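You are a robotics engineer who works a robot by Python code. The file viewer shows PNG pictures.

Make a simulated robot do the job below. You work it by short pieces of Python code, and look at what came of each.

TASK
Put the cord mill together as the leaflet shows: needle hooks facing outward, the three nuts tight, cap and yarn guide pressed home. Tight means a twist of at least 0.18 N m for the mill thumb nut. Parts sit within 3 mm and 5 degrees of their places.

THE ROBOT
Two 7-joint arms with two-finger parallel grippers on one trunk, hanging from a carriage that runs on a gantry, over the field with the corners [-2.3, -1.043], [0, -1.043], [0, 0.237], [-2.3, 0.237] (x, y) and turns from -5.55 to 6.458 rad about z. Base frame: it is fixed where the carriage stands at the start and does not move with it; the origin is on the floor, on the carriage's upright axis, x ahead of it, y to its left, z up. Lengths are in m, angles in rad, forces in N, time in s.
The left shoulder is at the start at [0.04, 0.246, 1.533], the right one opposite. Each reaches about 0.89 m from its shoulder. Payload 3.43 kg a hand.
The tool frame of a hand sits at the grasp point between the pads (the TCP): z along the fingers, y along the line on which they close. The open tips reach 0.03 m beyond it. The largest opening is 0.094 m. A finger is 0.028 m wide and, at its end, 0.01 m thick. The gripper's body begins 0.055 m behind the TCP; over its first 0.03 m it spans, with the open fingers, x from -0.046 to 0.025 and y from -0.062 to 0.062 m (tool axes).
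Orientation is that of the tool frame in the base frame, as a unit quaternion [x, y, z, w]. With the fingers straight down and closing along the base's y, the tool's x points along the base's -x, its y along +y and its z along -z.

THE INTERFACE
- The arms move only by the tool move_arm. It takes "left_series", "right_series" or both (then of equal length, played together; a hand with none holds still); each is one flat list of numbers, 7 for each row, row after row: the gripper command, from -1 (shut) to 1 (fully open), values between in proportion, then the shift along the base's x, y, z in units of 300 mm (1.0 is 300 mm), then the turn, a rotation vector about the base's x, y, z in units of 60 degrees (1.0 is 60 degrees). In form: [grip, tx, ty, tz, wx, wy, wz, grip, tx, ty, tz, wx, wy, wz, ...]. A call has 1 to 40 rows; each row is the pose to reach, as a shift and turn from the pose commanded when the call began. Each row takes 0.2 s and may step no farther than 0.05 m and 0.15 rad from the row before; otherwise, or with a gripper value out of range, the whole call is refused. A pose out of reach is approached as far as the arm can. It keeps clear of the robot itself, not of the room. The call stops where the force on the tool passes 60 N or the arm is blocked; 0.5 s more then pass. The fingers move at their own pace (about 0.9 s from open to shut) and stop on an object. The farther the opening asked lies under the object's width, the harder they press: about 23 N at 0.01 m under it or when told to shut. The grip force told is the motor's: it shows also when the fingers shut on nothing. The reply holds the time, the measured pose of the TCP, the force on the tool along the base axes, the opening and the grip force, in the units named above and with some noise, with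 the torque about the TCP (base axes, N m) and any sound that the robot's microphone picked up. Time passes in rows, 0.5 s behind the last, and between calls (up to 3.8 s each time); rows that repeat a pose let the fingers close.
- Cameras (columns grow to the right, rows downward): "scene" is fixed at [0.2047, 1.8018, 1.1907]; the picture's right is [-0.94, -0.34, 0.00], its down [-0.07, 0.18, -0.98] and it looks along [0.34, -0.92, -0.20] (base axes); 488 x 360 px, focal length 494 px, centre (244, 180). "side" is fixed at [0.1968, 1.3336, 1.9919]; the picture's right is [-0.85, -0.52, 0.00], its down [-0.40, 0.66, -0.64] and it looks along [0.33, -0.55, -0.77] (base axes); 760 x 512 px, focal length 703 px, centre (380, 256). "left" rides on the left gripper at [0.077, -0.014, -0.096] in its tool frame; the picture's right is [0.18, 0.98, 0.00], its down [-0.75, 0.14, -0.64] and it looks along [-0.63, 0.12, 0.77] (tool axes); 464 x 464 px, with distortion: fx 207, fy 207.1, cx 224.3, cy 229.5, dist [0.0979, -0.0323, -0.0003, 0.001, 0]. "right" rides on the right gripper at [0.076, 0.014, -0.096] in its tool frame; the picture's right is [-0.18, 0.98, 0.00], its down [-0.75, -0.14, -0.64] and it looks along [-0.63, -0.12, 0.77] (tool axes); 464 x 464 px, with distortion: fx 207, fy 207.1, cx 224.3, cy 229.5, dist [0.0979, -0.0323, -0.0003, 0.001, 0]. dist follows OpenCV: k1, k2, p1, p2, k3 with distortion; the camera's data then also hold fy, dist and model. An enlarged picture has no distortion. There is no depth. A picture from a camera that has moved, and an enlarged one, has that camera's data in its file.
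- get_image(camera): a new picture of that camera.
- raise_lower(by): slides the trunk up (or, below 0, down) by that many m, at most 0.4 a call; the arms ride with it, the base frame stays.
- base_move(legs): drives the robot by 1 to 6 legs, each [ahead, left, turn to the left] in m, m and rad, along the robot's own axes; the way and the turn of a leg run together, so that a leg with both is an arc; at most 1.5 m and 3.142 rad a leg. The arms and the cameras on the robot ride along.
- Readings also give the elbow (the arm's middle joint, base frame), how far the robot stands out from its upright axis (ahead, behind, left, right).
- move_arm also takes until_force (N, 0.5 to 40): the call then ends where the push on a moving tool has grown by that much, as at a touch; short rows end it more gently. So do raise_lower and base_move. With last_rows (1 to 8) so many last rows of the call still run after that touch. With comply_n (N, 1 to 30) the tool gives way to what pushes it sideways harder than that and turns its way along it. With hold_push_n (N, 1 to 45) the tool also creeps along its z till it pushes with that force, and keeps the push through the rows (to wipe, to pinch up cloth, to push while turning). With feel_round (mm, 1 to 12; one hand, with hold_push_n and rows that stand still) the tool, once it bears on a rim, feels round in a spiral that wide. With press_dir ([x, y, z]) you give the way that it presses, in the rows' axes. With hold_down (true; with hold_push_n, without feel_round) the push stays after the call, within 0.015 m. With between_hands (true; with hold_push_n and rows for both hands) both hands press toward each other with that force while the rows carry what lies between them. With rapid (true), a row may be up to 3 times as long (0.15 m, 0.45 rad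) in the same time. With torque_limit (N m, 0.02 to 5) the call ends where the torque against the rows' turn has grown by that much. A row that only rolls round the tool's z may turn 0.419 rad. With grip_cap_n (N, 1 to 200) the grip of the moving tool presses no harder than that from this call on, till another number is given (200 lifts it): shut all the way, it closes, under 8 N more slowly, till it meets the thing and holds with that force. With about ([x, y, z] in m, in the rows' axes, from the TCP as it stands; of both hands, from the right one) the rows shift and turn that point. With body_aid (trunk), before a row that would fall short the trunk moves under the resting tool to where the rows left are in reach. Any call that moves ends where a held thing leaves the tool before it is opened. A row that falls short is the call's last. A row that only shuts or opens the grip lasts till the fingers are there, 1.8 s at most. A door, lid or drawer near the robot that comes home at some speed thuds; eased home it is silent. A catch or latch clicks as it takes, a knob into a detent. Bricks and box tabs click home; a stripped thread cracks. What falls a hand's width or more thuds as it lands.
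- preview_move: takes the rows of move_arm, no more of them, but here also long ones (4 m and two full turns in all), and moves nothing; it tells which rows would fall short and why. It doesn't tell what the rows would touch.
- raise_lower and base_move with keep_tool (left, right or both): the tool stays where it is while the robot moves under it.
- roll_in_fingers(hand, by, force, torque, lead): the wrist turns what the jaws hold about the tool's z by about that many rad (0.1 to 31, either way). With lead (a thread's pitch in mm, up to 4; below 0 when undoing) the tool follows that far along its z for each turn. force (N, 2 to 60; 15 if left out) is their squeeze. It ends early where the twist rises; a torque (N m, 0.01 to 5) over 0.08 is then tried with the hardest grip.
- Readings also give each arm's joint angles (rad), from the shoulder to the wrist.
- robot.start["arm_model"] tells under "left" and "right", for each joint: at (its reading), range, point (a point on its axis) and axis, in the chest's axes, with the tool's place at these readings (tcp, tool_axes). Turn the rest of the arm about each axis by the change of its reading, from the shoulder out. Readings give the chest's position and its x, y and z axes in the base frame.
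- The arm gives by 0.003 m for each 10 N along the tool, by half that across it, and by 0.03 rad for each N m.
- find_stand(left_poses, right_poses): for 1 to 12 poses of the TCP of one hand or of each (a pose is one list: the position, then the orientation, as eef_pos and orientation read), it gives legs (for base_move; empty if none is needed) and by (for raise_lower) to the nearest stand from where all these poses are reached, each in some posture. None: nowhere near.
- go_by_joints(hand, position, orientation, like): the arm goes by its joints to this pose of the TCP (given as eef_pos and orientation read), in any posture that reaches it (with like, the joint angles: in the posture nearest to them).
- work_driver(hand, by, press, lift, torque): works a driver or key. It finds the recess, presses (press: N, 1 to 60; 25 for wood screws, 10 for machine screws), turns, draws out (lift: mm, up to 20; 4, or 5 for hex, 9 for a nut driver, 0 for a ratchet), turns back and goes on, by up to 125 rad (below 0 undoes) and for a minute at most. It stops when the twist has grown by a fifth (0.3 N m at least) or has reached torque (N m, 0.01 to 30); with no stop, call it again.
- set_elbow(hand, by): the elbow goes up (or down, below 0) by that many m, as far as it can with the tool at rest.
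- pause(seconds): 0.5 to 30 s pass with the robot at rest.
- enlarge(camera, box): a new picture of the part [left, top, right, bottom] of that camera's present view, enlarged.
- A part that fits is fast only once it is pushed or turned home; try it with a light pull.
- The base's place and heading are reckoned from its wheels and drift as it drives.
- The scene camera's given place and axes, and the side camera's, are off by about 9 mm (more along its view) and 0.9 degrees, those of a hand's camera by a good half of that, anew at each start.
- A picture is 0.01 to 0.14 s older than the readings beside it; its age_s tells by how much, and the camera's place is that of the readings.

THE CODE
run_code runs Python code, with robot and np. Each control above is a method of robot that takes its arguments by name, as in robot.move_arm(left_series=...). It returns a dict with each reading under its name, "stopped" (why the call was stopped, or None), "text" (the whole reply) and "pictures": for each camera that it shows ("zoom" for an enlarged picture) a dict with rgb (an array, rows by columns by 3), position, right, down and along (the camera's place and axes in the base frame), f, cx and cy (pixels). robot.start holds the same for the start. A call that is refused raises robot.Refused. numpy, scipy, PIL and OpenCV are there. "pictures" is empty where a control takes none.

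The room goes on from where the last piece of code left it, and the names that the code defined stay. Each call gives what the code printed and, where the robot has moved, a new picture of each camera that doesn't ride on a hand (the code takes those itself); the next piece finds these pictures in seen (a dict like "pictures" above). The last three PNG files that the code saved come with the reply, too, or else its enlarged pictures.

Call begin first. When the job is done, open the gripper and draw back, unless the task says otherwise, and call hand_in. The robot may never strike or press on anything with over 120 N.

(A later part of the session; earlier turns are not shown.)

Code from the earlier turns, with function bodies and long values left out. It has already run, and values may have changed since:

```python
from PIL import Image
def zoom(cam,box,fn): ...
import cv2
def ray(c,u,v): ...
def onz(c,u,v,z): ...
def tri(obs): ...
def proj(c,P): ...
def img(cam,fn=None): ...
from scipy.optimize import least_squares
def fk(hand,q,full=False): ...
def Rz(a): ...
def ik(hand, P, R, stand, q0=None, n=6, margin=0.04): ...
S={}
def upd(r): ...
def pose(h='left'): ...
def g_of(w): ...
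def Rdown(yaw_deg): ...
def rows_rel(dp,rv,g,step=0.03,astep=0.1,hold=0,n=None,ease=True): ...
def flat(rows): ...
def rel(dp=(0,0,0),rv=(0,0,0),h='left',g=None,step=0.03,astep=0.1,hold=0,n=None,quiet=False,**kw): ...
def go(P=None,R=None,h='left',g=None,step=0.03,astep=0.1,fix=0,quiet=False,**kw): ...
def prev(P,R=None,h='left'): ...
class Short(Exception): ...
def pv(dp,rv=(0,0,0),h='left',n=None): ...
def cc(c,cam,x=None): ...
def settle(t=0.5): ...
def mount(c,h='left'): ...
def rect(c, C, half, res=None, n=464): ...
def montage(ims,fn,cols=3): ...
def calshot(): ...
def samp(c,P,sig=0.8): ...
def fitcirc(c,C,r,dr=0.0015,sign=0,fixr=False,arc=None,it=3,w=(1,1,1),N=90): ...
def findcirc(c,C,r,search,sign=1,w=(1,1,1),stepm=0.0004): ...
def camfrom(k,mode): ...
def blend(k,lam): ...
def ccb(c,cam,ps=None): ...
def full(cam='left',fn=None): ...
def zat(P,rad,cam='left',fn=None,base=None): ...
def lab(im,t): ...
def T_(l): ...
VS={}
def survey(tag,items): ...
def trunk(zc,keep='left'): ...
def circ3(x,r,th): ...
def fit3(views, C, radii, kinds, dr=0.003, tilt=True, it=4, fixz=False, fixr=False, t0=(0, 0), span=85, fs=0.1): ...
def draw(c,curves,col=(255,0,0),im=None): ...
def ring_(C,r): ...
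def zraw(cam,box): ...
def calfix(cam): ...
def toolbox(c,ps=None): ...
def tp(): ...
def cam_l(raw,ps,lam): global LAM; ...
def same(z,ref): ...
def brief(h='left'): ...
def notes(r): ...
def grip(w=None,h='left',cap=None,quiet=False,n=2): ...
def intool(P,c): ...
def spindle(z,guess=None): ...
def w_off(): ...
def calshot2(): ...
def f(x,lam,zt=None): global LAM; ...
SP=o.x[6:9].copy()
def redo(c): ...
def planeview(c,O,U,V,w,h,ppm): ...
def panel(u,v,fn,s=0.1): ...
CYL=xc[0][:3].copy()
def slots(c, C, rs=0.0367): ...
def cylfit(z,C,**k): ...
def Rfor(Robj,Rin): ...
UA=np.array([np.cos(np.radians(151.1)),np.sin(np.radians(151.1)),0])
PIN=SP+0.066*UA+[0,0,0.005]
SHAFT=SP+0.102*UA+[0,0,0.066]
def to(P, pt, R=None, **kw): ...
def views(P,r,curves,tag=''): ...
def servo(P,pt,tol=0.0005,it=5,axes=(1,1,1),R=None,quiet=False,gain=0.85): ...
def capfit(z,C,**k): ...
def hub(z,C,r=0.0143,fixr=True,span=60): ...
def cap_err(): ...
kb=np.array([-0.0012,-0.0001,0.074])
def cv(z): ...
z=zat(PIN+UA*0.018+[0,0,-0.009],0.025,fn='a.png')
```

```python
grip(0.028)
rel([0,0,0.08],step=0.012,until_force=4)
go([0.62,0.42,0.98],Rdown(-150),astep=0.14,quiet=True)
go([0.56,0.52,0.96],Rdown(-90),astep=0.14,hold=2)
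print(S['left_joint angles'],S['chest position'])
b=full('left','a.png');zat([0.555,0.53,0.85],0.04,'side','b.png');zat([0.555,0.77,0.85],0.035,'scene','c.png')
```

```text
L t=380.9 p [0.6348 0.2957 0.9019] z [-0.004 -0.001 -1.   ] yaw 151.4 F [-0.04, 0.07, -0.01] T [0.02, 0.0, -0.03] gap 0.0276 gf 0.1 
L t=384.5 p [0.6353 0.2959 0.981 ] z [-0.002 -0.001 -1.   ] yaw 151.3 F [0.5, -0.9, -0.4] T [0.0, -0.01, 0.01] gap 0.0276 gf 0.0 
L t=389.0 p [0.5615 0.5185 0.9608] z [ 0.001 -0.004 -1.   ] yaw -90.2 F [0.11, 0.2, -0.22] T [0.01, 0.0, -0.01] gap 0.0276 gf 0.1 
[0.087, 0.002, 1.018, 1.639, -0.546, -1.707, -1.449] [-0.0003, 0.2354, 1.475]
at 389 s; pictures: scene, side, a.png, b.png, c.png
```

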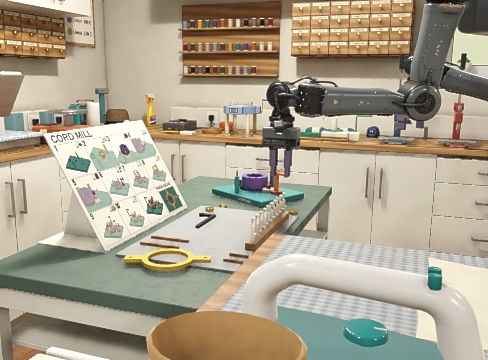

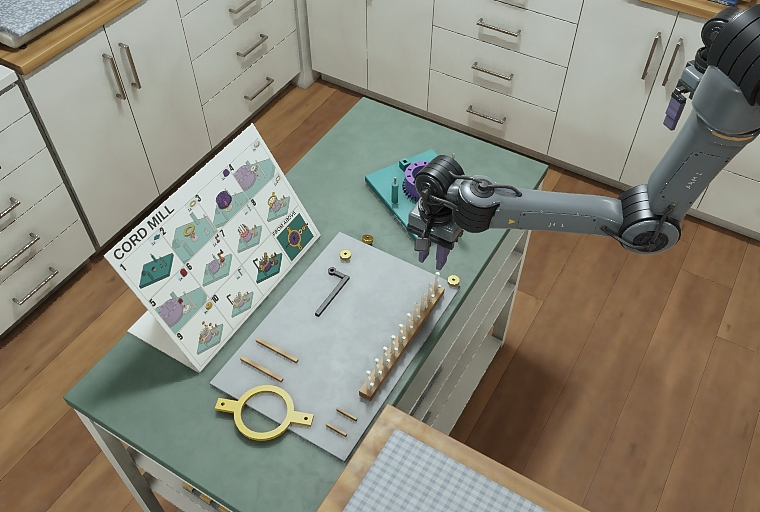

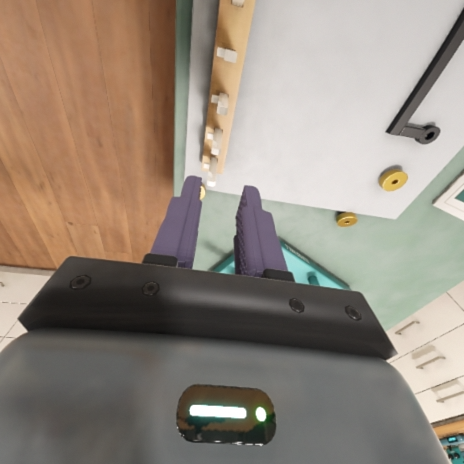

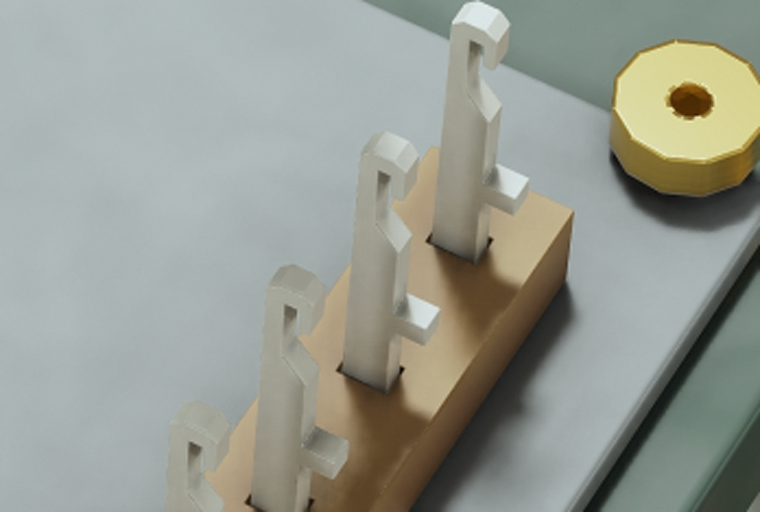

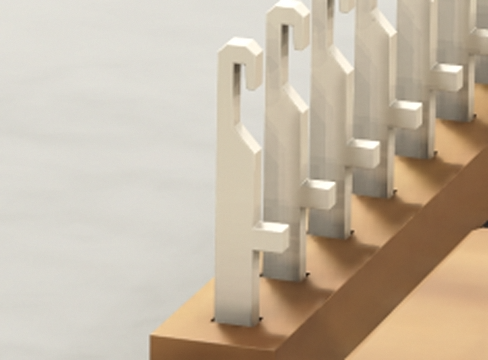

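```python
go([0.60,0.55,0.94],Rdown(0),astep=0.14,g=g_of(0.016),quiet=True)
RK=[]
for yy in (0.55,0.645,0.74):
    go([0.59,yy,0.93],Rdown(0),hold=3,quiet=True);z=zat([0.555,yy,0.85],0.075);RK.append(z)
montage([cv2.resize(k['rgb'],None,fx=1.4,fy=1.4,interpolation=cv2.INTER_CUBIC) for k in RK],'a.png')
montage([rect(k,[0.555,yy,0.826],0.06,n=650) for k,yy in zip(RK,(0.55,0.645,0.74))],'b.png')
zN=zat([0.555,0.77,0.85],0.035,'scene');zS=zat([0.555,0.53,0.85],0.04,'side')
```

```text
at 396 s; pictures: scene, side, a.png, b.png
```

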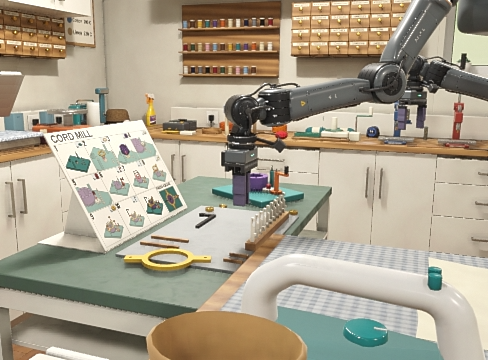

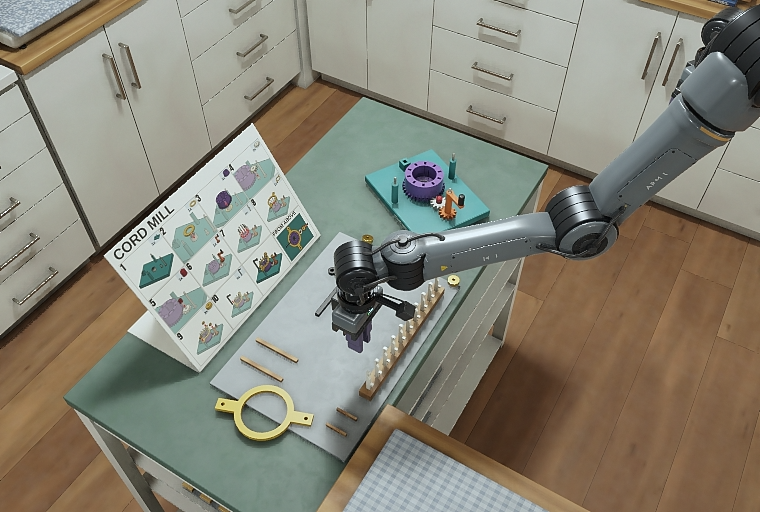

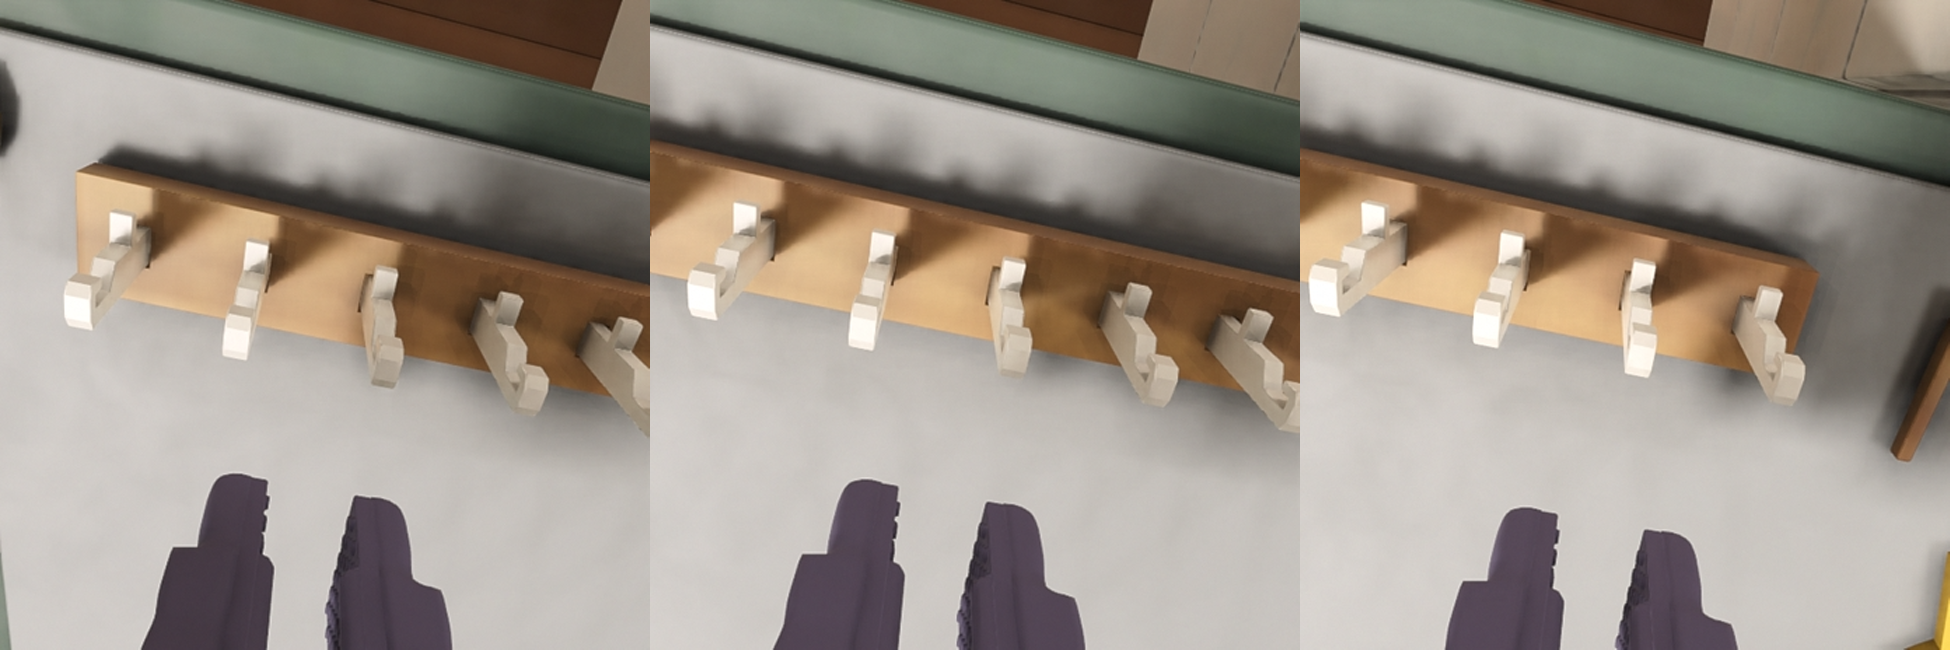

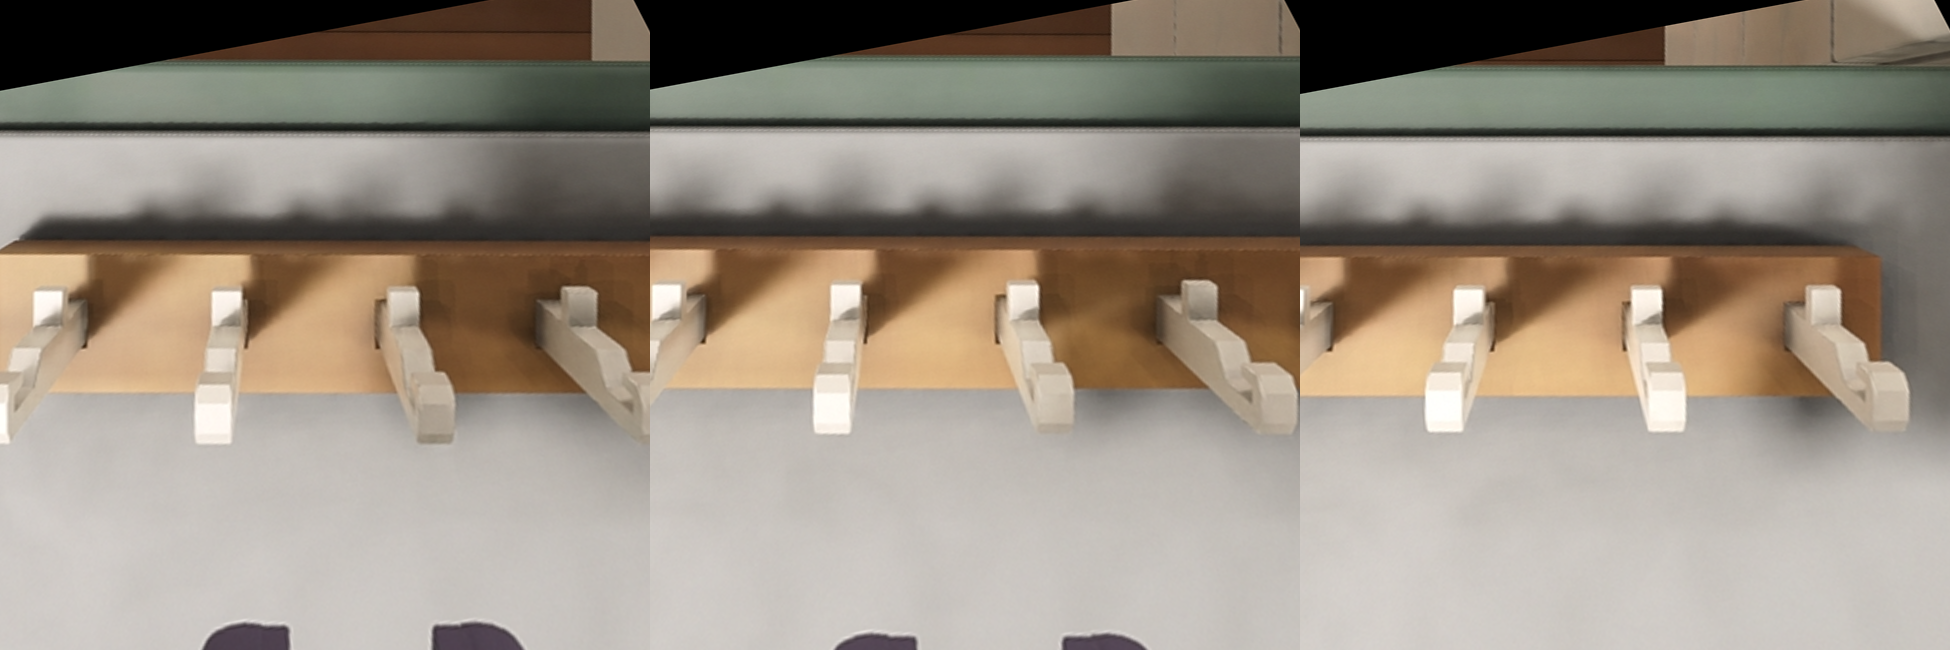

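```python
s=1/1.4
for nm,a in {'butt3a':[(0,503,292),(1,83,202)],'butt3b':[(0,523,296),(1,104,206)],'butt6a':[(1,480,284),(2,62,201)],'butt6b':[(1,500,287),(2,84,205)],'back3':[(0,528,413),(1,52,318)],'back6':[(1,505,404),(2,24,315)]}.items():
    print(nm,tri([(RK[i],u*s,v*s) for i,u,v in a]))
im=planeview(zN,np.array([0.575,0.7765,0.89]),np.array([-1.,0,0]),np.array([0,0,-1.]),0.04,0.08,10000)
for k in range(0,80,5): cv2.line(im,(0,k*10),(12,k*10),(255,0,0),1);cv2.putText(im,'%d'%(890-k),(14,k*10+4),0,0.4,(255,0,0),1)
for k in range(0,40,5): cv2.line(im,(k*10,0),(k*10,12),(255,0,0),1)
Image.fromarray(im).save('a.png')
```

```text
butt3a (array([0.5443, 0.5895, 0.845 ]), [0.00010088280374871685, 0.0001008828037486932])
butt3b (array([0.5441, 0.5941, 0.8457]), [0.00011282448854371854, 0.00011282448854384943])
butt6a (array([0.5451, 0.6796, 0.8416]), [0.0007208695855168557, 0.0007208695855168416])
butt6b (array([0.5448, 0.6844, 0.8417]), [0.000775245802106482, 0.0007752458021066355])
back3 (array([0.5575, 0.5922, 0.8825]), [7.212913377132198e-05, 7.212913377140675e-05])
back6 (array([0.5588, 0.6822, 0.8802]), [0.0008813376014161681, 0.0008813376014163909])
at 396 s; pictures: a.png
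```

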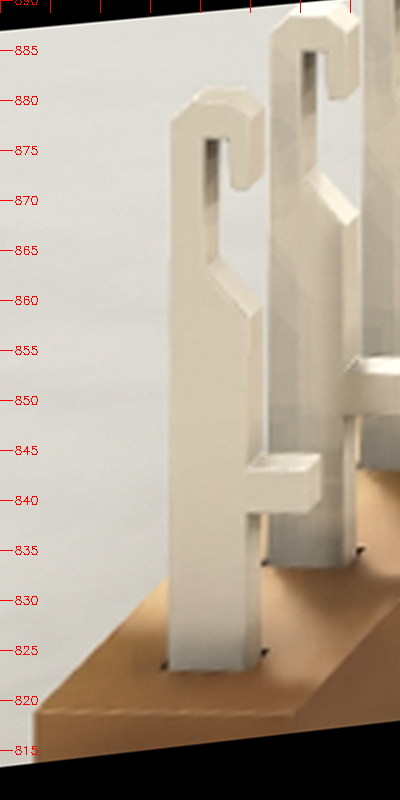

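```python
def NP(k): return np.array([0.554,0.502+0.030*k,0.881])
def ride(zc):
    d=zc-S['chest position'][2]
    if abs(d)>0.002: r=upd(robot.raise_lower(by=float(d)));notes(r)
def pick_needle(k):
    N=NP(k);R=Rdown(0)
    go([N[0],N[1],0.96],R,g=g_of(0.014),astep=0.14,quiet=True)
    ride(1.44)
    servo(np.r_[N[:2],0.917],np.zeros(3),R=R,it=3,gain=0.45,tol=0.0007)
    z=zat(N-[0,0,0.015],0.025);zpre=draw(z,[N+[[-.004,-.0025,0],[.004,-.0025,0],[.004,.0025,0],[-.004,.0025,0],[-.004,-.0025,0]]])
    return zpre
def grab_needle(k):
    N=NP(k)
    r=rel([0,0,0.892-full()['tool'][0][2]],step=0.004,until_force=3,hold=1,quiet=True);assert not r['stopped']
    servo(np.r_[N[:2],0.892],np.zeros(3),it=2,gain=0.45,tol=0.0007)
    grip(0.009,quiet=True);grip(None,cap=200);zg=full()['tool'][0]
    assert 0.002<S['left_finger_gap']<0.0062
    r=rel([0,0,0.03],step=0.003,until_force=5,hold=1);assert not r['stopped']
    return zg
Image.fromarray(pick_needle(0)).save('a.png')
```

```text
servo 3 [ 0.  -0.3  0.2] [ 3.8 -0.2 -1.4]
at 401 s; pictures: scene, side, a.png
```

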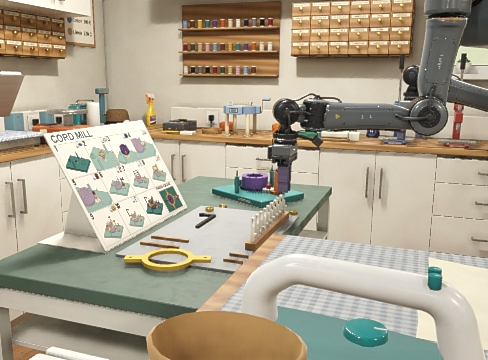

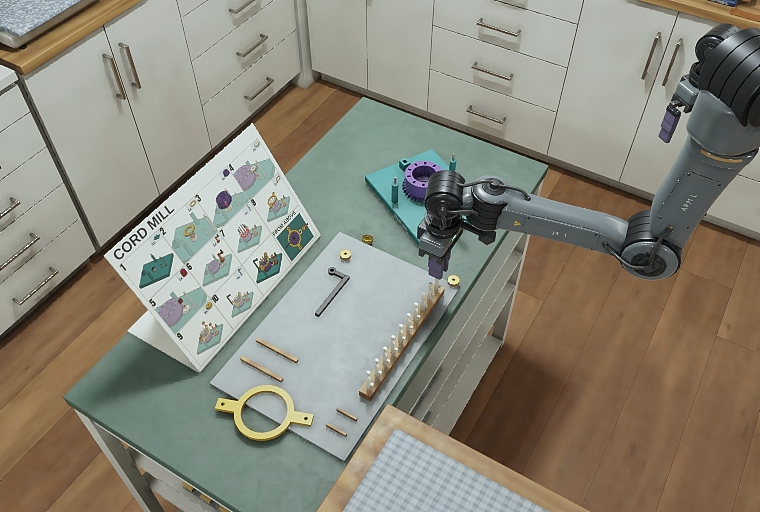

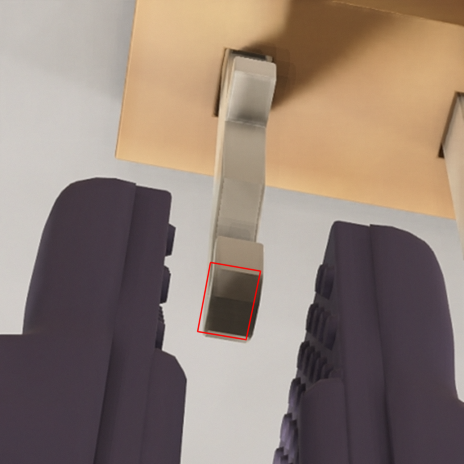

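```python
zg=grab_needle(0);print(zg)
ride(1.48);settle()
p,R=full()['tool'];z=zat(p+R@[0,0,0.06],0.018,fn='a.png');z2=zat(p+R@[0,0,0.05],0.04,'side','b.png');z3=zat(p+R@[0,0,0.05],0.04,'scene')
im=planeview(z3,p+R@[-0.02,0.0025,0.01],R[:,0],R[:,2],0.04,0.08,10000)
for k in range(0,80,5): cv2.line(im,(0,k*10),(12,k*10),(255,0,0),1);cv2.putText(im,'%d'%(10+k),(14,k*10+4),0,0.4,(255,0,0),1)
for k in range(0,40,5): cv2.line(im,(k*10,0),(k*10,12),(255,0,0),1)
im2=planeview(z2,p+R@[-0.02,0.0025,0.01],R[:,0],R[:,2],0.04,0.08,10000)
montage([im,im2],'c.png')
```

```text
servo 2 [-0.7 -0.5  0.6] [0. 0. 0.]
L t=405.5 p [0.5542 0.5014 0.8923] z [ 0.    -0.004 -1.   ] yaw 0.1 F [0.03, 0.23, 0.21] T [-0.01, -0.03, -0.01] gap 0.0046 gf 23.5 
L t=407.9 p [0.554  0.5019 0.922 ] z [ 0.    -0.004 -1.   ] yaw 0.1 F [0.5, 0.3, -1.2] T [-0.01, -0.01, -0.02] gap 0.0046 gf 23.4 
[0.5536 0.5016 0.8922]
at 410 s; pictures: scene, side, a.png, b.png, c.png
```

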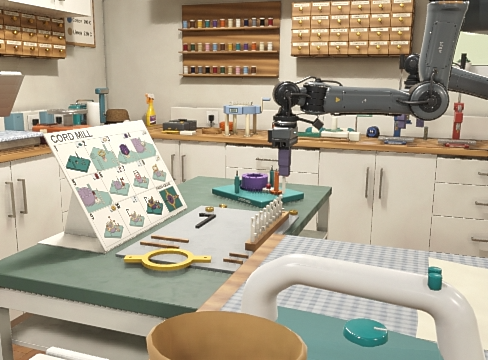

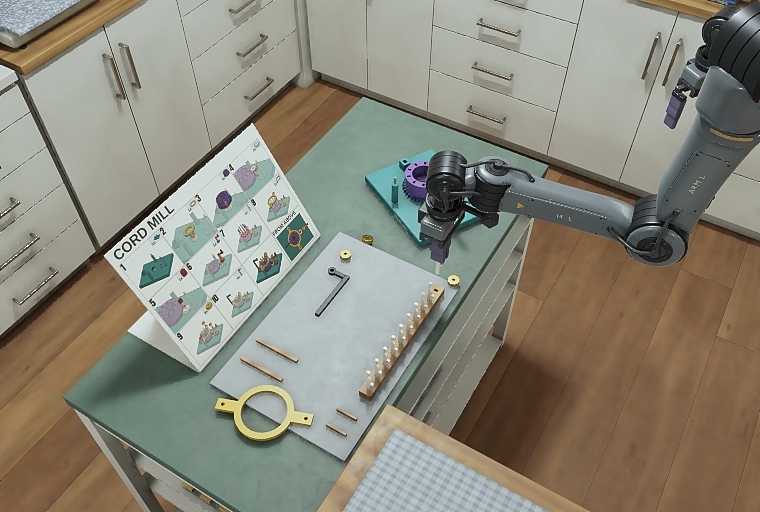

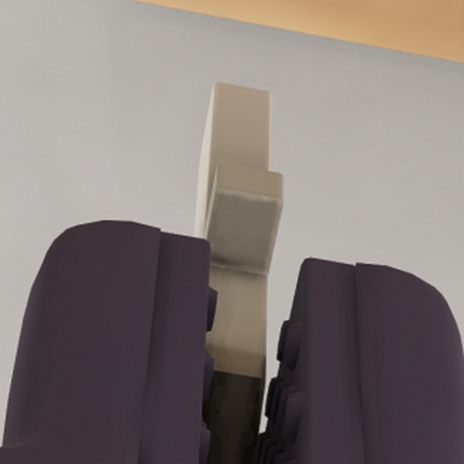

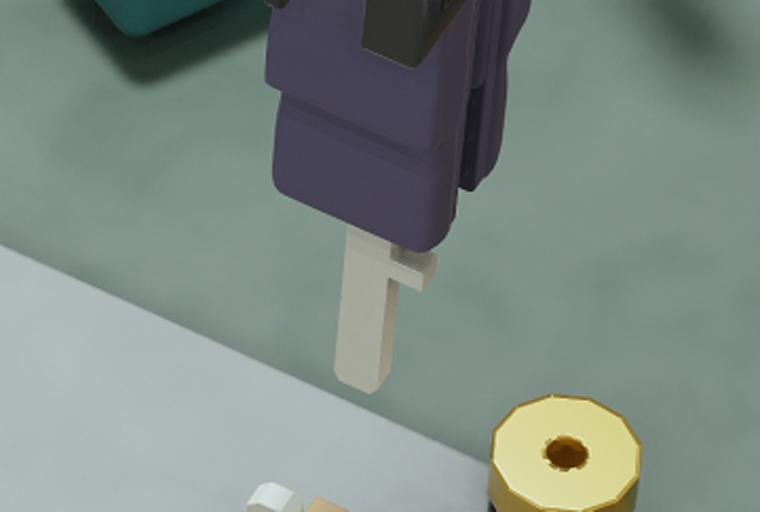

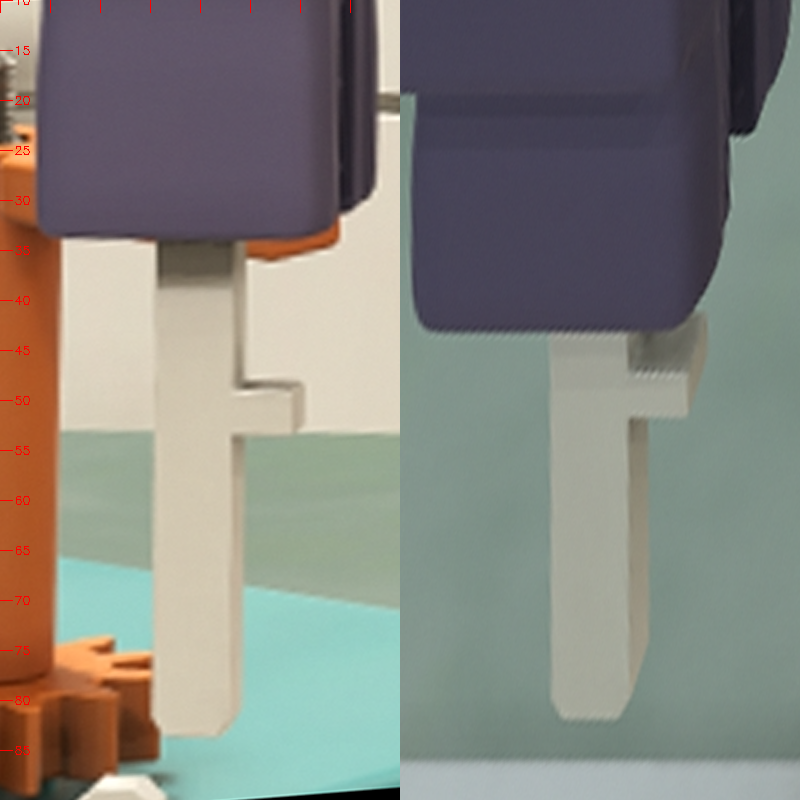

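```python
CG=dict(rs=0.0367,a=0.0044,b=0.0029,R=0.0445)
def cyl_model(x,g,which=range(10),circ=True):
    P=[];N=[];tag=[]
    for k in which:
        t=x[3]+k*np.pi/5;u=np.array([np.cos(t),np.sin(t),0]);v=np.array([-u[1],u[0],0]);c=x[:3]+g[0]*u
        for s in(1,-1):
            for q in np.linspace(-.75,.75,7): P.append(c+q*g[1]*u+s*g[2]*v);N.append(s*v);tag.append(k)
            for q in np.linspace(-.65,.65,4): P.append(c+s*g[1]*u+q*g[2]*v);N.append(s*u);tag.append(k)
    if circ:
        for t in np.linspace(0,2*np.pi,90,endpoint=False):
            u=np.array([np.cos(t),np.sin(t),0]);P.append(x[:3]+g[3]*u);N.append(u);tag.append(-1)
    return np.array(P),np.array(N),np.array(tag)
def cyl_obs(c,x,g,d,which,circ):
    P,N,tag=cyl_model(x,g,which,circ);s=np.linspace(-d,d,41)
    Q=P[:,None]+N[:,None]*s[None,:,None]
    I=samp(c,Q.reshape(-1,3),0.7).reshape(len(P),41,3)
    gI=np.gradient(I,axis=1)/(s[1]-s[0])*1e-3
    gr=np.where((tag>=0)[:,None],gI.sum(2)/1.7,np.linalg.norm(gI,axis=2));gr=np.nan_to_num(gr)
    j=gr.argmax(1);ar=np.arange(len(P));m=gr[ar,j]
    jj=np.clip(j,1,39);den=gr[ar,jj-1]-2*gr[ar,jj]+gr[ar,jj+1];off=np.where(abs(den)>1e-9,0.5*(gr[ar,jj-1]-gr[ar,jj+1])/np.where(abs(den)>1e-9,den,1),0)
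    E=P+N*(s[jj]+np.clip(off,-1,1)*(s[1]-s[0]))[:,None]
    side=np.where(tag>=0,1,-1);O=samp(c,E+N*(side*0.0005)[:,None],0.7);O=np.nan_to_num(O)
    purple=(O[:,2]>O[:,1]*1.08)&(O[:,0]>O[:,1]*1.02)
    ok=(j>0)&(j<40)&(m>25)&purple
    return ok,E-c['position']
def cyl_fit(views,x,free=(1,1,1,1),gfree=False,ds=(0.002,0.0012,0.0006,0.0004),which=range(10),circ=True):
    x=np.array(x,float);g=np.array([CG['rs'],CG['a'],CG['b'],CG['R']]);fr=np.r_[free,[gfree]*4].astype(bool);y=np.r_[x,g]
    for d in ds:
        obs=[(c['position'],)+cyl_obs(c,y[:4],y[4:],d,which,circ) for c in views]
        def f(t):
            w=y.copy();w[fr]=t;P,N,tag=cyl_model(w[:4],w[4:],which,circ);out=[]
            for o,ok,D in obs:
                E=o+D*((w[2]-o[2])/D[:,2])[:,None];out.append((((E-P)*N).sum(1)*1e3)[ok])
            return np.concatenate(out)
        o=least_squares(f,y[fr],loss='cauchy',f_scale=max(0.05,d*1e3*0.15),x_scale=np.array([1e-3]*3+[3e-2]+[1e-3]*4)[fr]);y[fr]=o.x
    return y,dict(n=int((abs(o.fun)<0.12).sum()),of=len(o.fun),med=round(float(np.median(abs(o.fun))),3))
def cyl_curves(y):
    out=[]
    for k in range(10):
        t=y[3]+k*np.pi/5;u=np.array([np.cos(t),np.sin(t),0]);v=np.array([-u[1],u[0],0]);c=y[:3]+y[4]*u
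        out.append(np.array([c+a*y[5]*u+b*y[6]*v for a,b in((1,1),(1,-1),(-1,-1),(-1,1),(1,1))]))
    return out+[ring_(y[:3],y[7])]
for k in 'bcf':
    y,i=cyl_fit([VS[k]['cyl']],np.r_[CYL[:2],0.854,np.radians(18)],free=(1,1,0,1),gfree=True);print(y*1e3,np.degrees(y[3]),i)
Image.fromarray(draw(VS['f']['cyl'],cyl_curves(y))).save('a.png')
```

```text
[643.7795 701.3148 854.     314.1149  36.6075   4.2914   2.8082  44.4603] 17.997455310852132 {'n': 288, 'of': 304, 'med': 0.036}
[643.468  701.3355 854.     315.3706  36.5112   4.2724   2.7948  44.3606] 18.069403749938992 {'n': 225, 'of': 257, 'med': 0.04}
[644.5421 702.4029 854.     313.9584  36.5959   4.2637   2.7858  44.4773] 17.98848927217686 {'n': 249, 'of': 302, 'med': 0.048}
at 410 s; pictures: a.png
```

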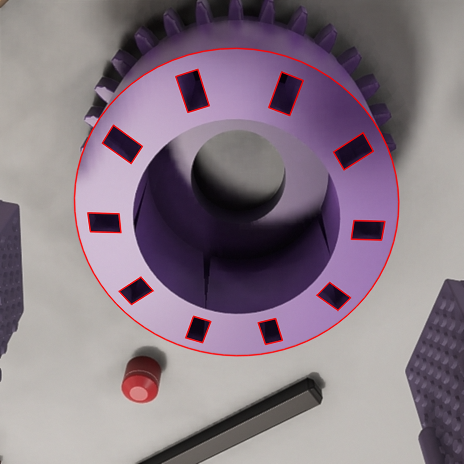

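```python
CG.update(rs=0.037,a=0.0043,b=0.00283,R=0.045)
def ontool(c,u,v,zt):
    p,R=c['tool'];o,d=ray(c,u,v);o=R.T@(o-p);d=R.T@d;return o+d*(zt-o[2])/d[2]
print(ontool(z,215,83,0.081),ontool(z,270,92,0.081),ontool(z,218,165,0.0533),ontool(z,283,174,0.0533))
CY=np.r_[SP[:2],0.872,np.radians(151.1)]
def slotP(k,y=None):
    y=CY if y is None else y;t=y[3]+k*np.pi/5;return y[:3]+CG['rs']*np.array([np.cos(t),np.sin(t),0]),t
nf=np.array([0.0,0,0.083])
def carry(k):
    P,t=slotP(k);yaw=(np.degrees(t)-180+215)%360-215
    ride(S['chest position'][2]+1.015-pose()[0][2])
    p=pose()[0];mid=(p+np.r_[P[:2],1.015])/2
    go(mid,Rdown(yaw/2),astep=0.14,quiet=True);go(np.r_[P[:2],1.015],Rdown(yaw),astep=0.14,quiet=True,hold=2)
    return yaw
ride(1.50);rel([0,0,0.0],quiet=True);brief()
yaw=carry(1);brief();print(S['chest position'],S['left_joint angles'])
```

```text
[ 0.0026 -0.0024  0.081 ] [0.0027 0.0023 0.081 ] [ 0.008  -0.0023  0.0533] [0.0082 0.0025 0.0533]
L t=410.8 p [0.5542 0.5026 0.9839] z [ 0.    -0.004 -1.   ] yaw 0.1 F [-0.38, -0.02, 0.55] T [0.02, 0.03, -0.02] gap 0.0046 gf 23.3 
L t=414.8 p [0.6881 0.2414 1.0159] z [ 0.006  0.    -1.   ] yaw 7.3 F [0.17, -0.54, -0.61] T [0.01, -0.04, -0.02] gap 0.0046 gf 22.9 
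[-0.0004, 0.2344, 1.5318] [0.487, 0.096, 0.201, 1.047, 0.372, -1.532, 0.131]
at 415 s; pictures: scene, side
```

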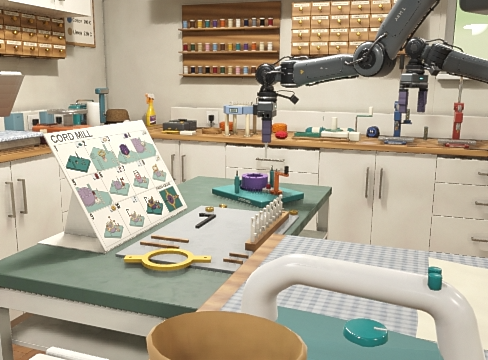

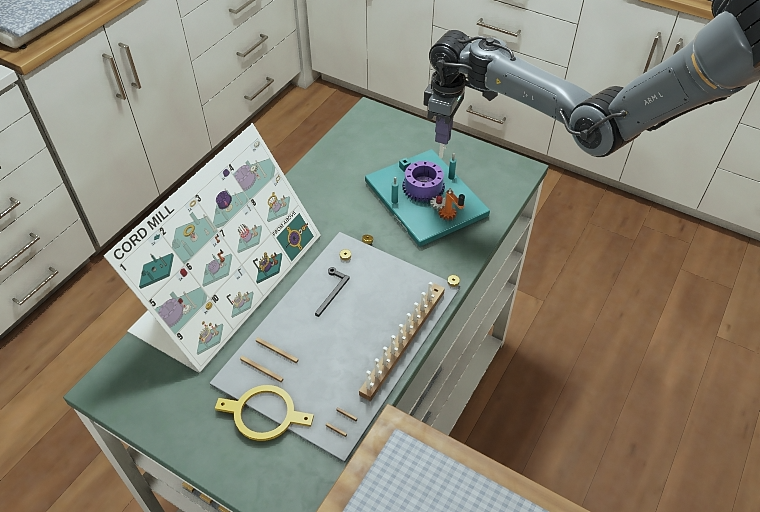

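```python
nf=np.array([-0.0012,0.0,0.083])
def needle_curves(c,nf):
    p,R=c['tool'];pts=np.array([[.00395,-.0024,-.02],[.00395,-.0024,-.002],[.00395,.0024,-.002],[.00395,.0024,-.02]])
    return [p+(nf+pts)@R.T]
def look_slot(k,fn=None,free=(1,1,1,1),ds=(0.002,0.0012,0.0006,0.0004)):
    P,t=slotP(k);z=zat(P+[0,0,0.002]-0.006*np.array([np.cos(t),np.sin(t),0]),0.042)
    y,info=cyl_fit([z],CY,free=free,ds=ds,which=[k-2,k-1,k,k+1,k+2])
    p,R=z['tool'];Ps,ts=slotP(k,y);e=Ps-(p+R@nf);u=np.array([np.cos(ts),np.sin(ts),0]);v=np.array([-u[1],u[0],0])
    dy=(ts-np.arctan2(R[1,0],R[0,0])+np.pi)%(2*np.pi)-np.pi
    if fn: Image.fromarray(draw(z,cyl_curves(y)+needle_curves(z,nf))).save(fn)
    return dict(e=e,er=e@u,et=e@v,h=-e[2],dyaw=dy,y=y,info=info,z=z,u=u,v=v,tilt=R[:,2])
def pr(m): print('rad %.2f tan %.2f h %.2f dyaw %.2f'%(m['er']*1e3,m['et']*1e3,m['h']*1e3,np.degrees(m['dyaw'])),m['y'][:3],'ph %.2f'%np.degrees(m['y'][3]),m['info'],m['tilt'][:2].round(3))
ride(1.48);go([*slotP(1)[0][:2],0.965],Rdown(yaw),quiet=True,hold=2);trunk(1.46)
m=look_slot(1,'a.png');pr(m);print(S['left_joint angles'])
P,t=slotP(1);zat(P+[0,0,0.003],0.012,fn='b.png')
```

```text
rad -0.86 tan -0.18 h 10.95 dyaw -0.12 [0.7239 0.2467 0.8711] ph 151.30 {'n': 138, 'of': 145, 'med': 0.039} [-0.002 -0.002]
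[0.476, 0.106, 0.185, 1.112, 0.377, -1.602, 0.134]
at 418 s; pictures: scene, side, a.png, b.png
```

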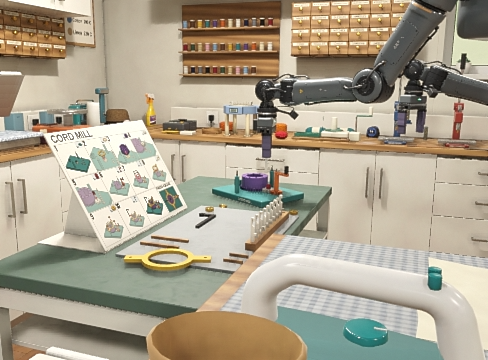

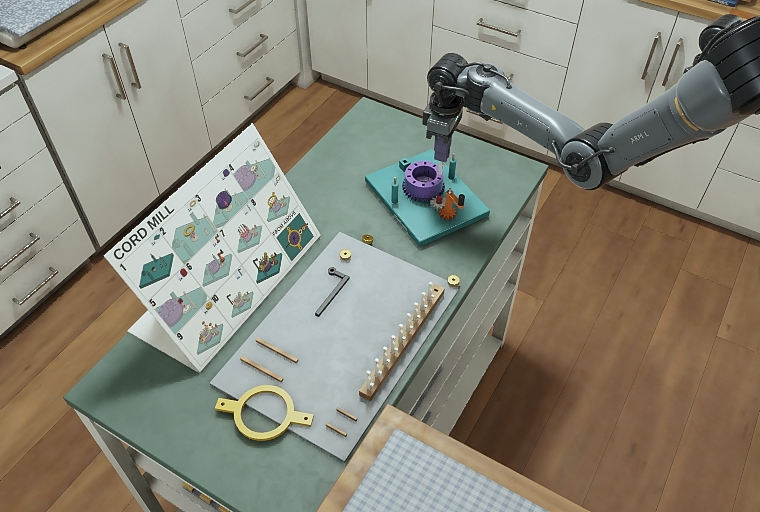

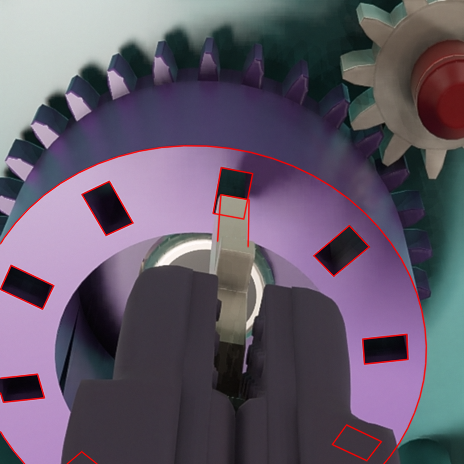

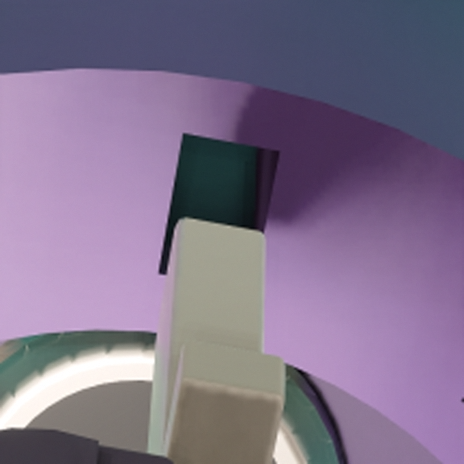

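```python
def align(k,h0=0.0012,n=10,tt=0.00025,tr=0.0006,verbose=True):
    for i in range(n):
        m=look_slot(k)
        if verbose: pr(m)
        if m['info']['n']<50: raise Exception('weak fit')
        dz=h0-m['h']
        if abs(m['et'])<tt and abs(m['er'])<tr and -0.001<dz<0.0009 and abs(m['dyaw'])<0.02: return m
        gn=0.8 if np.hypot(m['er'],m['et'])>0.002 else 0.45
        gz=1.0 if abs(dz)>0.004 else 0.6
        if dz<-0.004: dz+=0.001
        rv=[0,0,m['dyaw']] if abs(m['dyaw'])>0.012 else [0,0,0]
        r=rel([m['e'][0]*gn,m['e'][1]*gn,dz*gz],rv,step=0.002,hold=1,quiet=True)
    return m
m=align(1)
r=rel([0,0,-0.006],step=0.001,until_force=2.5)
m=look_slot(1,'a.png');pr(m);zat(P+[0,0,0.003],0.012,fn='b.png');zat(P+[0,0,0.01],0.03,'scene','c.png')
```

```text
rad -0.86 tan -0.18 h 10.94 dyaw -0.12 [0.7239 0.2467 0.8711] ph 151.30 {'n': 139, 'of': 146, 'med': 0.039} [-0.002 -0.002]
rad -0.09 tan -1.13 h 1.00 dyaw -0.11 [0.7234 0.2472 0.871 ] ph 151.28 {'n': 142, 'of': 149, 'med': 0.036} [-0.002 -0.002]
rad -0.17 tan -0.79 h 1.18 dyaw -0.10 [0.7231 0.2472 0.8716] ph 151.36 {'n': 141, 'of': 150, 'med': 0.033} [-0.002 -0.001]
rad -0.22 tan -0.21 h 1.05 dyaw -0.12 [0.7233 0.2467 0.8717] ph 151.34 {'n': 134, 'of': 149, 'med': 0.03} [-0.002 -0.001]
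L t=421.3 p [0.687  0.2425 0.9504] z [-0.002 -0.004 -1.   ] yaw 7.5 F [-0.9, -0.4, 0.0] T [-0.02, -0.03, 0.03] gap 0.0046 gf 22.8 
rad 0.09 tan 0.55 h -4.25 dyaw -0.33 [0.7244 0.247  0.8717] ph 151.08 {'n': 129, 'of': 141, 'med': 0.037} [-0.001 -0.003]
at 421 s; pictures: scene, side, a.png, b.png, c.png
```

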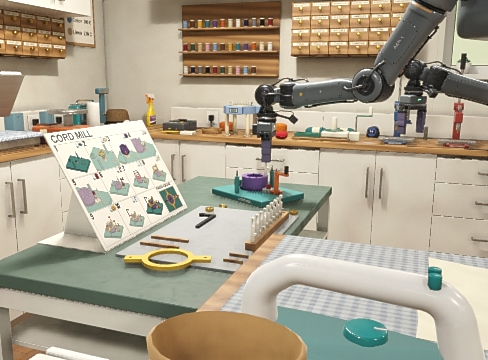

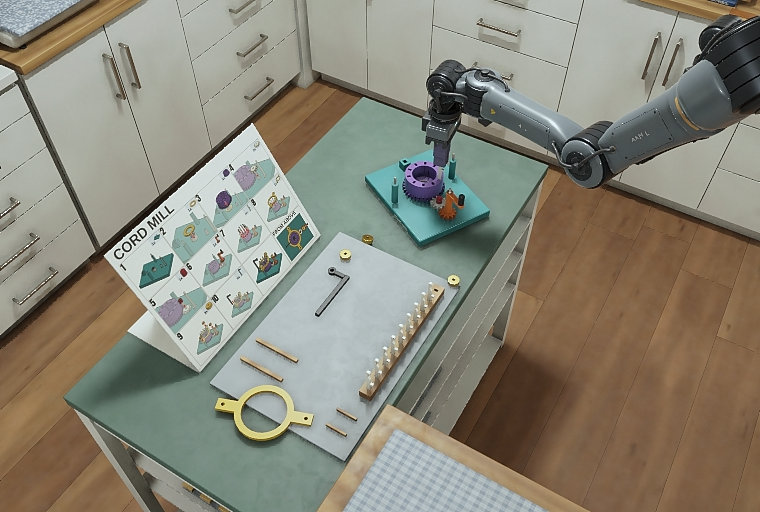

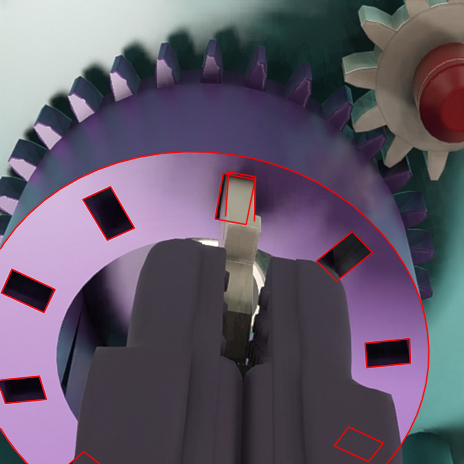

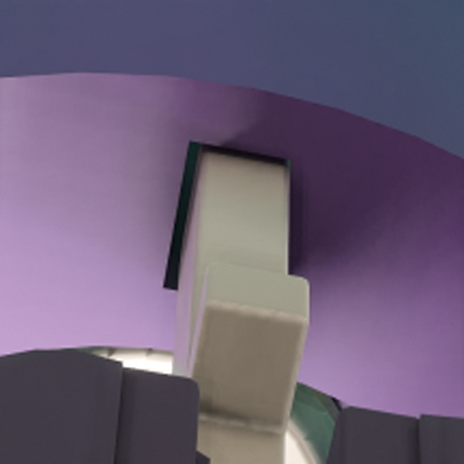

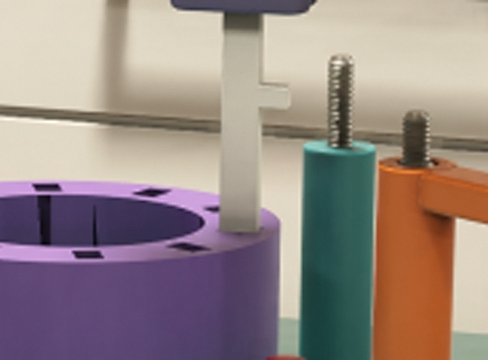

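```python
r=rel([*(m['e'][:2]*0.5),-0.028],step=0.002,until_force=4)
m=look_slot(1,'a.png');pr(m)
zat(P+[0,0,0.01],0.03,'scene','b.png')
```

```text
>> stopped in row 15 (left hand): the force on the tool changed by as much as was asked
L t=425.0 p [0.6877 0.2423 0.9253] z [-0.002 -0.002 -1.   ] yaw 7.5 F [0.0, 0.5, 0.8] T [0.03, 0.01, 0.0] gap 0.0046 gf 22.6 STOP
rad 0.45 tan -0.27 h -30.49 dyaw 0.63 [0.7244 0.2474 0.8726] ph 152.06 {'n': 112, 'of': 123, 'med': 0.035} [-0.001 -0.001]
at 425 s; pictures: scene, side, a.png, b.png
```

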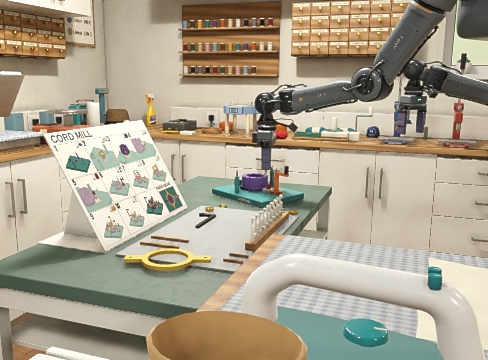

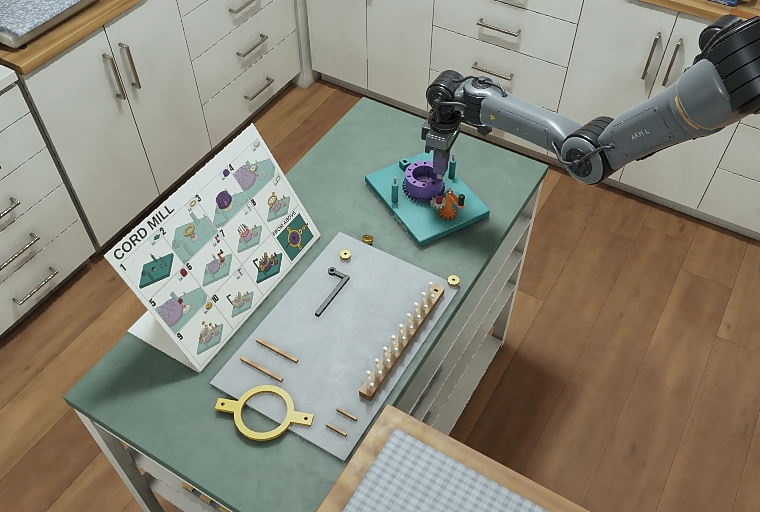

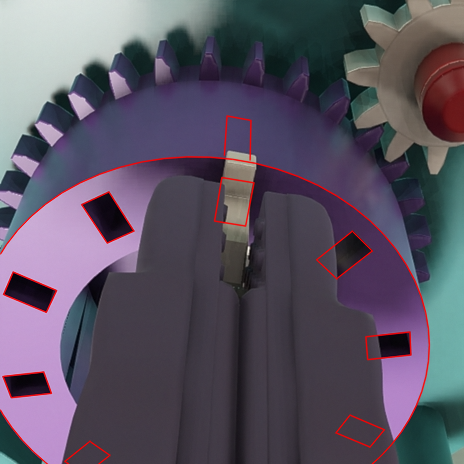

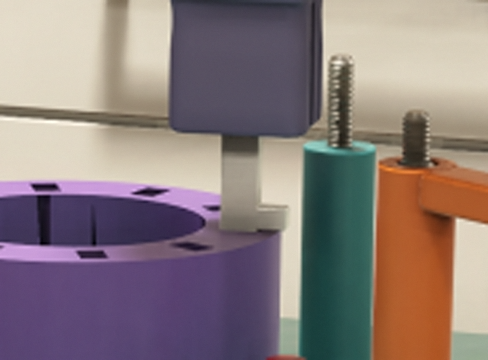

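```python
def release_needle():
    grip(0.009,quiet=True)
    r=rel([0,0,0.03],step=0.004,until_force=3,quiet=True);assert not r['stopped']
    rel([0,0,0.012],quiet=True)
def foot(k):
    p,R=full()['tool'];z=zat(p+R@[0.002,0,0.079],0.012);p,R=z['tool']
    xs=np.linspace(-0.001,0.007,161);g=0
    for yy in np.linspace(-0.0014,0.0014,5):
        I=samp(z,p+np.c_[xs,np.full(161,yy),np.full(161,0.081)]@R.T,1.0);g=g-np.gradient(I[:,1])
    xe=xs[g.argmax()]
    ys=np.linspace(0.001,0.004,121);g2=0
    for zz in np.linspace(0.072,0.079,5):
        I=samp(z,p+np.c_[np.full(121,xe),ys,np.full(121,zz)]@R.T,1.0);g2=g2-np.gradient(I[:,1])
    ye=ys[g2.argmax()]
    return xe,ye,z
def yaw_now(): 
    R=pose()[1];return np.degrees(np.arctan2(-R[0,1],R[1,1]))
def back_to_rack(n,yaw):
    ride(S['chest position'][2]+0.985-pose()[0][2])
    if S['chest position'][2]<1.49: trunk(1.495)
    p=pose()[0];N=NP(n);go((p+np.r_[N[:2],0.985])/2,Rdown(yaw/2),astep=0.14,quiet=True)
    go(np.r_[N[:2],0.975],Rdown(0),g=g_of(0.014),astep=0.14,quiet=True)
def pick_needle(k):
    N=NP(k);R=Rdown(0)
    go([N[0],N[1],0.96],R,g=g_of(0.014),astep=0.14,quiet=True)
    ride(S['chest position'][2]-0.035)
    if k>5: trunk(1.42)
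    servo(np.r_[N[:2],0.917],np.zeros(3),R=R,it=3,gain=0.45,tol=0.0007,quiet=True)
    z=zat(N-[0,0,0.015],0.025)
    # the needle's head must show where it is expected: greyish, not wood or finger
    return draw(z,[N+[[-.004,-.0025,0],[.004,-.0025,0],[.004,.0025,0],[-.004,.0025,0],[-.004,-.0025,0]]])
def carry(k):
    P,t=slotP(k);yaw=(np.degrees(t)-180+215)%360-215
    dz=S['chest position'][2]-pose()[0][2]
    if dz>0.497: rel([0,0,dz-0.497],quiet=True)
    ride(S['chest position'][2]+1.012-pose()[0][2])
    p=pose()[0];mid=(p+np.r_[P[:2],1.012])/2
    go(mid,Rdown(yaw/2),astep=0.14,quiet=True);go(np.r_[P[:2],1.012],Rdown(yaw),astep=0.14,quiet=True,hold=2)
    ride(S['chest position'][2]-0.04);go([*P[:2],0.965],Rdown(yaw),quiet=True,hold=2)
    if abs(yaw)>60: trunk(1.43)
    return yaw
def insert(k,tries=5):
    global nf,CY
    m=look_slot(k,ds=(0.003,0.002,0.0012,0.0006,0.0004));pr(m);assert m['info']['n']>60;CY[3]=m['y'][3]
    xe,ye,zf=foot(k);print('foot x %.2f y %.2f'%(xe*1e3,ye*1e3));assert 0<xe<0.0065
    nf=np.array([xe-0.00395,np.clip(ye-0.00235,-0.0004,0.0004)*0.7,0.083])
    ims=[draw(zf,needle_curves(zf,nf))]
    for t in range(tries):
        m=align(k,verbose=False);pr(m)
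        r=rel([0,0,-0.006],step=0.001,until_force=2.5,quiet=True)
        m=look_slot(k);pr(m)
        if m['h']<-0.0028 and not r['stopped']: break
        if m['h']<-0.0028: break
        rel([0,0,0.0025],quiet=True,hold=1)
    else: 
        montage(ims+[draw(m['z'],cyl_curves(m['y'])+needle_curves(m['z'],nf))],'a.png');raise Exception('not in')
    for t in range(3):
        r=rel([*(m['e'][:2]*0.5),-(m['h']+0.033)],step=0.002,until_force=4,quiet=True)
        m=look_slot(k);pr(m)
        if m['h']<-0.0293: break
    CY[3]=m['y'][3]
    ims.append(m['z']['rgb']);return m,ims
def do_needle(n,k):
    global yaw
    back_to_rack(n,yaw);im0=pick_needle(n);grab_needle(n);yaw=carry(k)
    m,ims=insert(k)
    if m['h']>-0.0293: montage([im0]+ims,'a.png');raise Exception('not deep')
    release_needle();z=zat(SP+[0,0,0.05],0.05,'scene')
    return [im0]+ims+[z['rgb']]
CY[3]=m['y'][3]
release_needle()
ims=do_needle(1,2);montage(ims,'a.png',4)
```

```text
servo 2 [-0.1 -1.9 -0.3] [0. 0. 0.]
L t=442.6 p [0.5547 0.533  0.8928] z [-0.002  0.002 -1.   ] yaw -0.1 F [-0.02, -0.8, 0.45] T [-0.09, -0.02, 0.01] gap 0.0045 gf 23.8 
L t=445.1 p [0.5522 0.5317 0.9224] z [-0.004  0.004 -1.   ] yaw -0.1 F [-0.6, 0.0, 0.3] T [0.0, -0.01, 0.03] gap 0.0045 gf 22.8 
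rad 0.46 tan -0.36 h 9.75 dyaw 0.12 [0.7242 0.247  0.8712] ph 152.08 {'n': 109, 'of': 119, 'med': 0.041} [ 0.001 -0.003]
foot x 2.00 y 2.25
rad -0.28 tan 0.87 h 0.67 dyaw 0.15 [0.7243 0.2461 0.8713] ph 152.02 {'n': 104, 'of': 115, 'med': 0.034} [ 0.002 -0.004]
rad -0.10 tan 0.25 h -4.16 dyaw 0.01 [0.724  0.2468 0.8714] ph 151.92 {'n': 105, 'of': 114, 'med': 0.043} [ 0.003 -0.001]
   >> stopped in row 15 (left hand): the force on the tool changed by as much as was asked
rad 0.44 tan 0.07 h -30.89 dyaw 0.18 [0.7238 0.2475 0.8713] ph 152.09 {'n': 94, 'of': 106, 'med': 0.041} [ 0.001 -0.003]
at 467 s; pictures: scene, side, a.png
```

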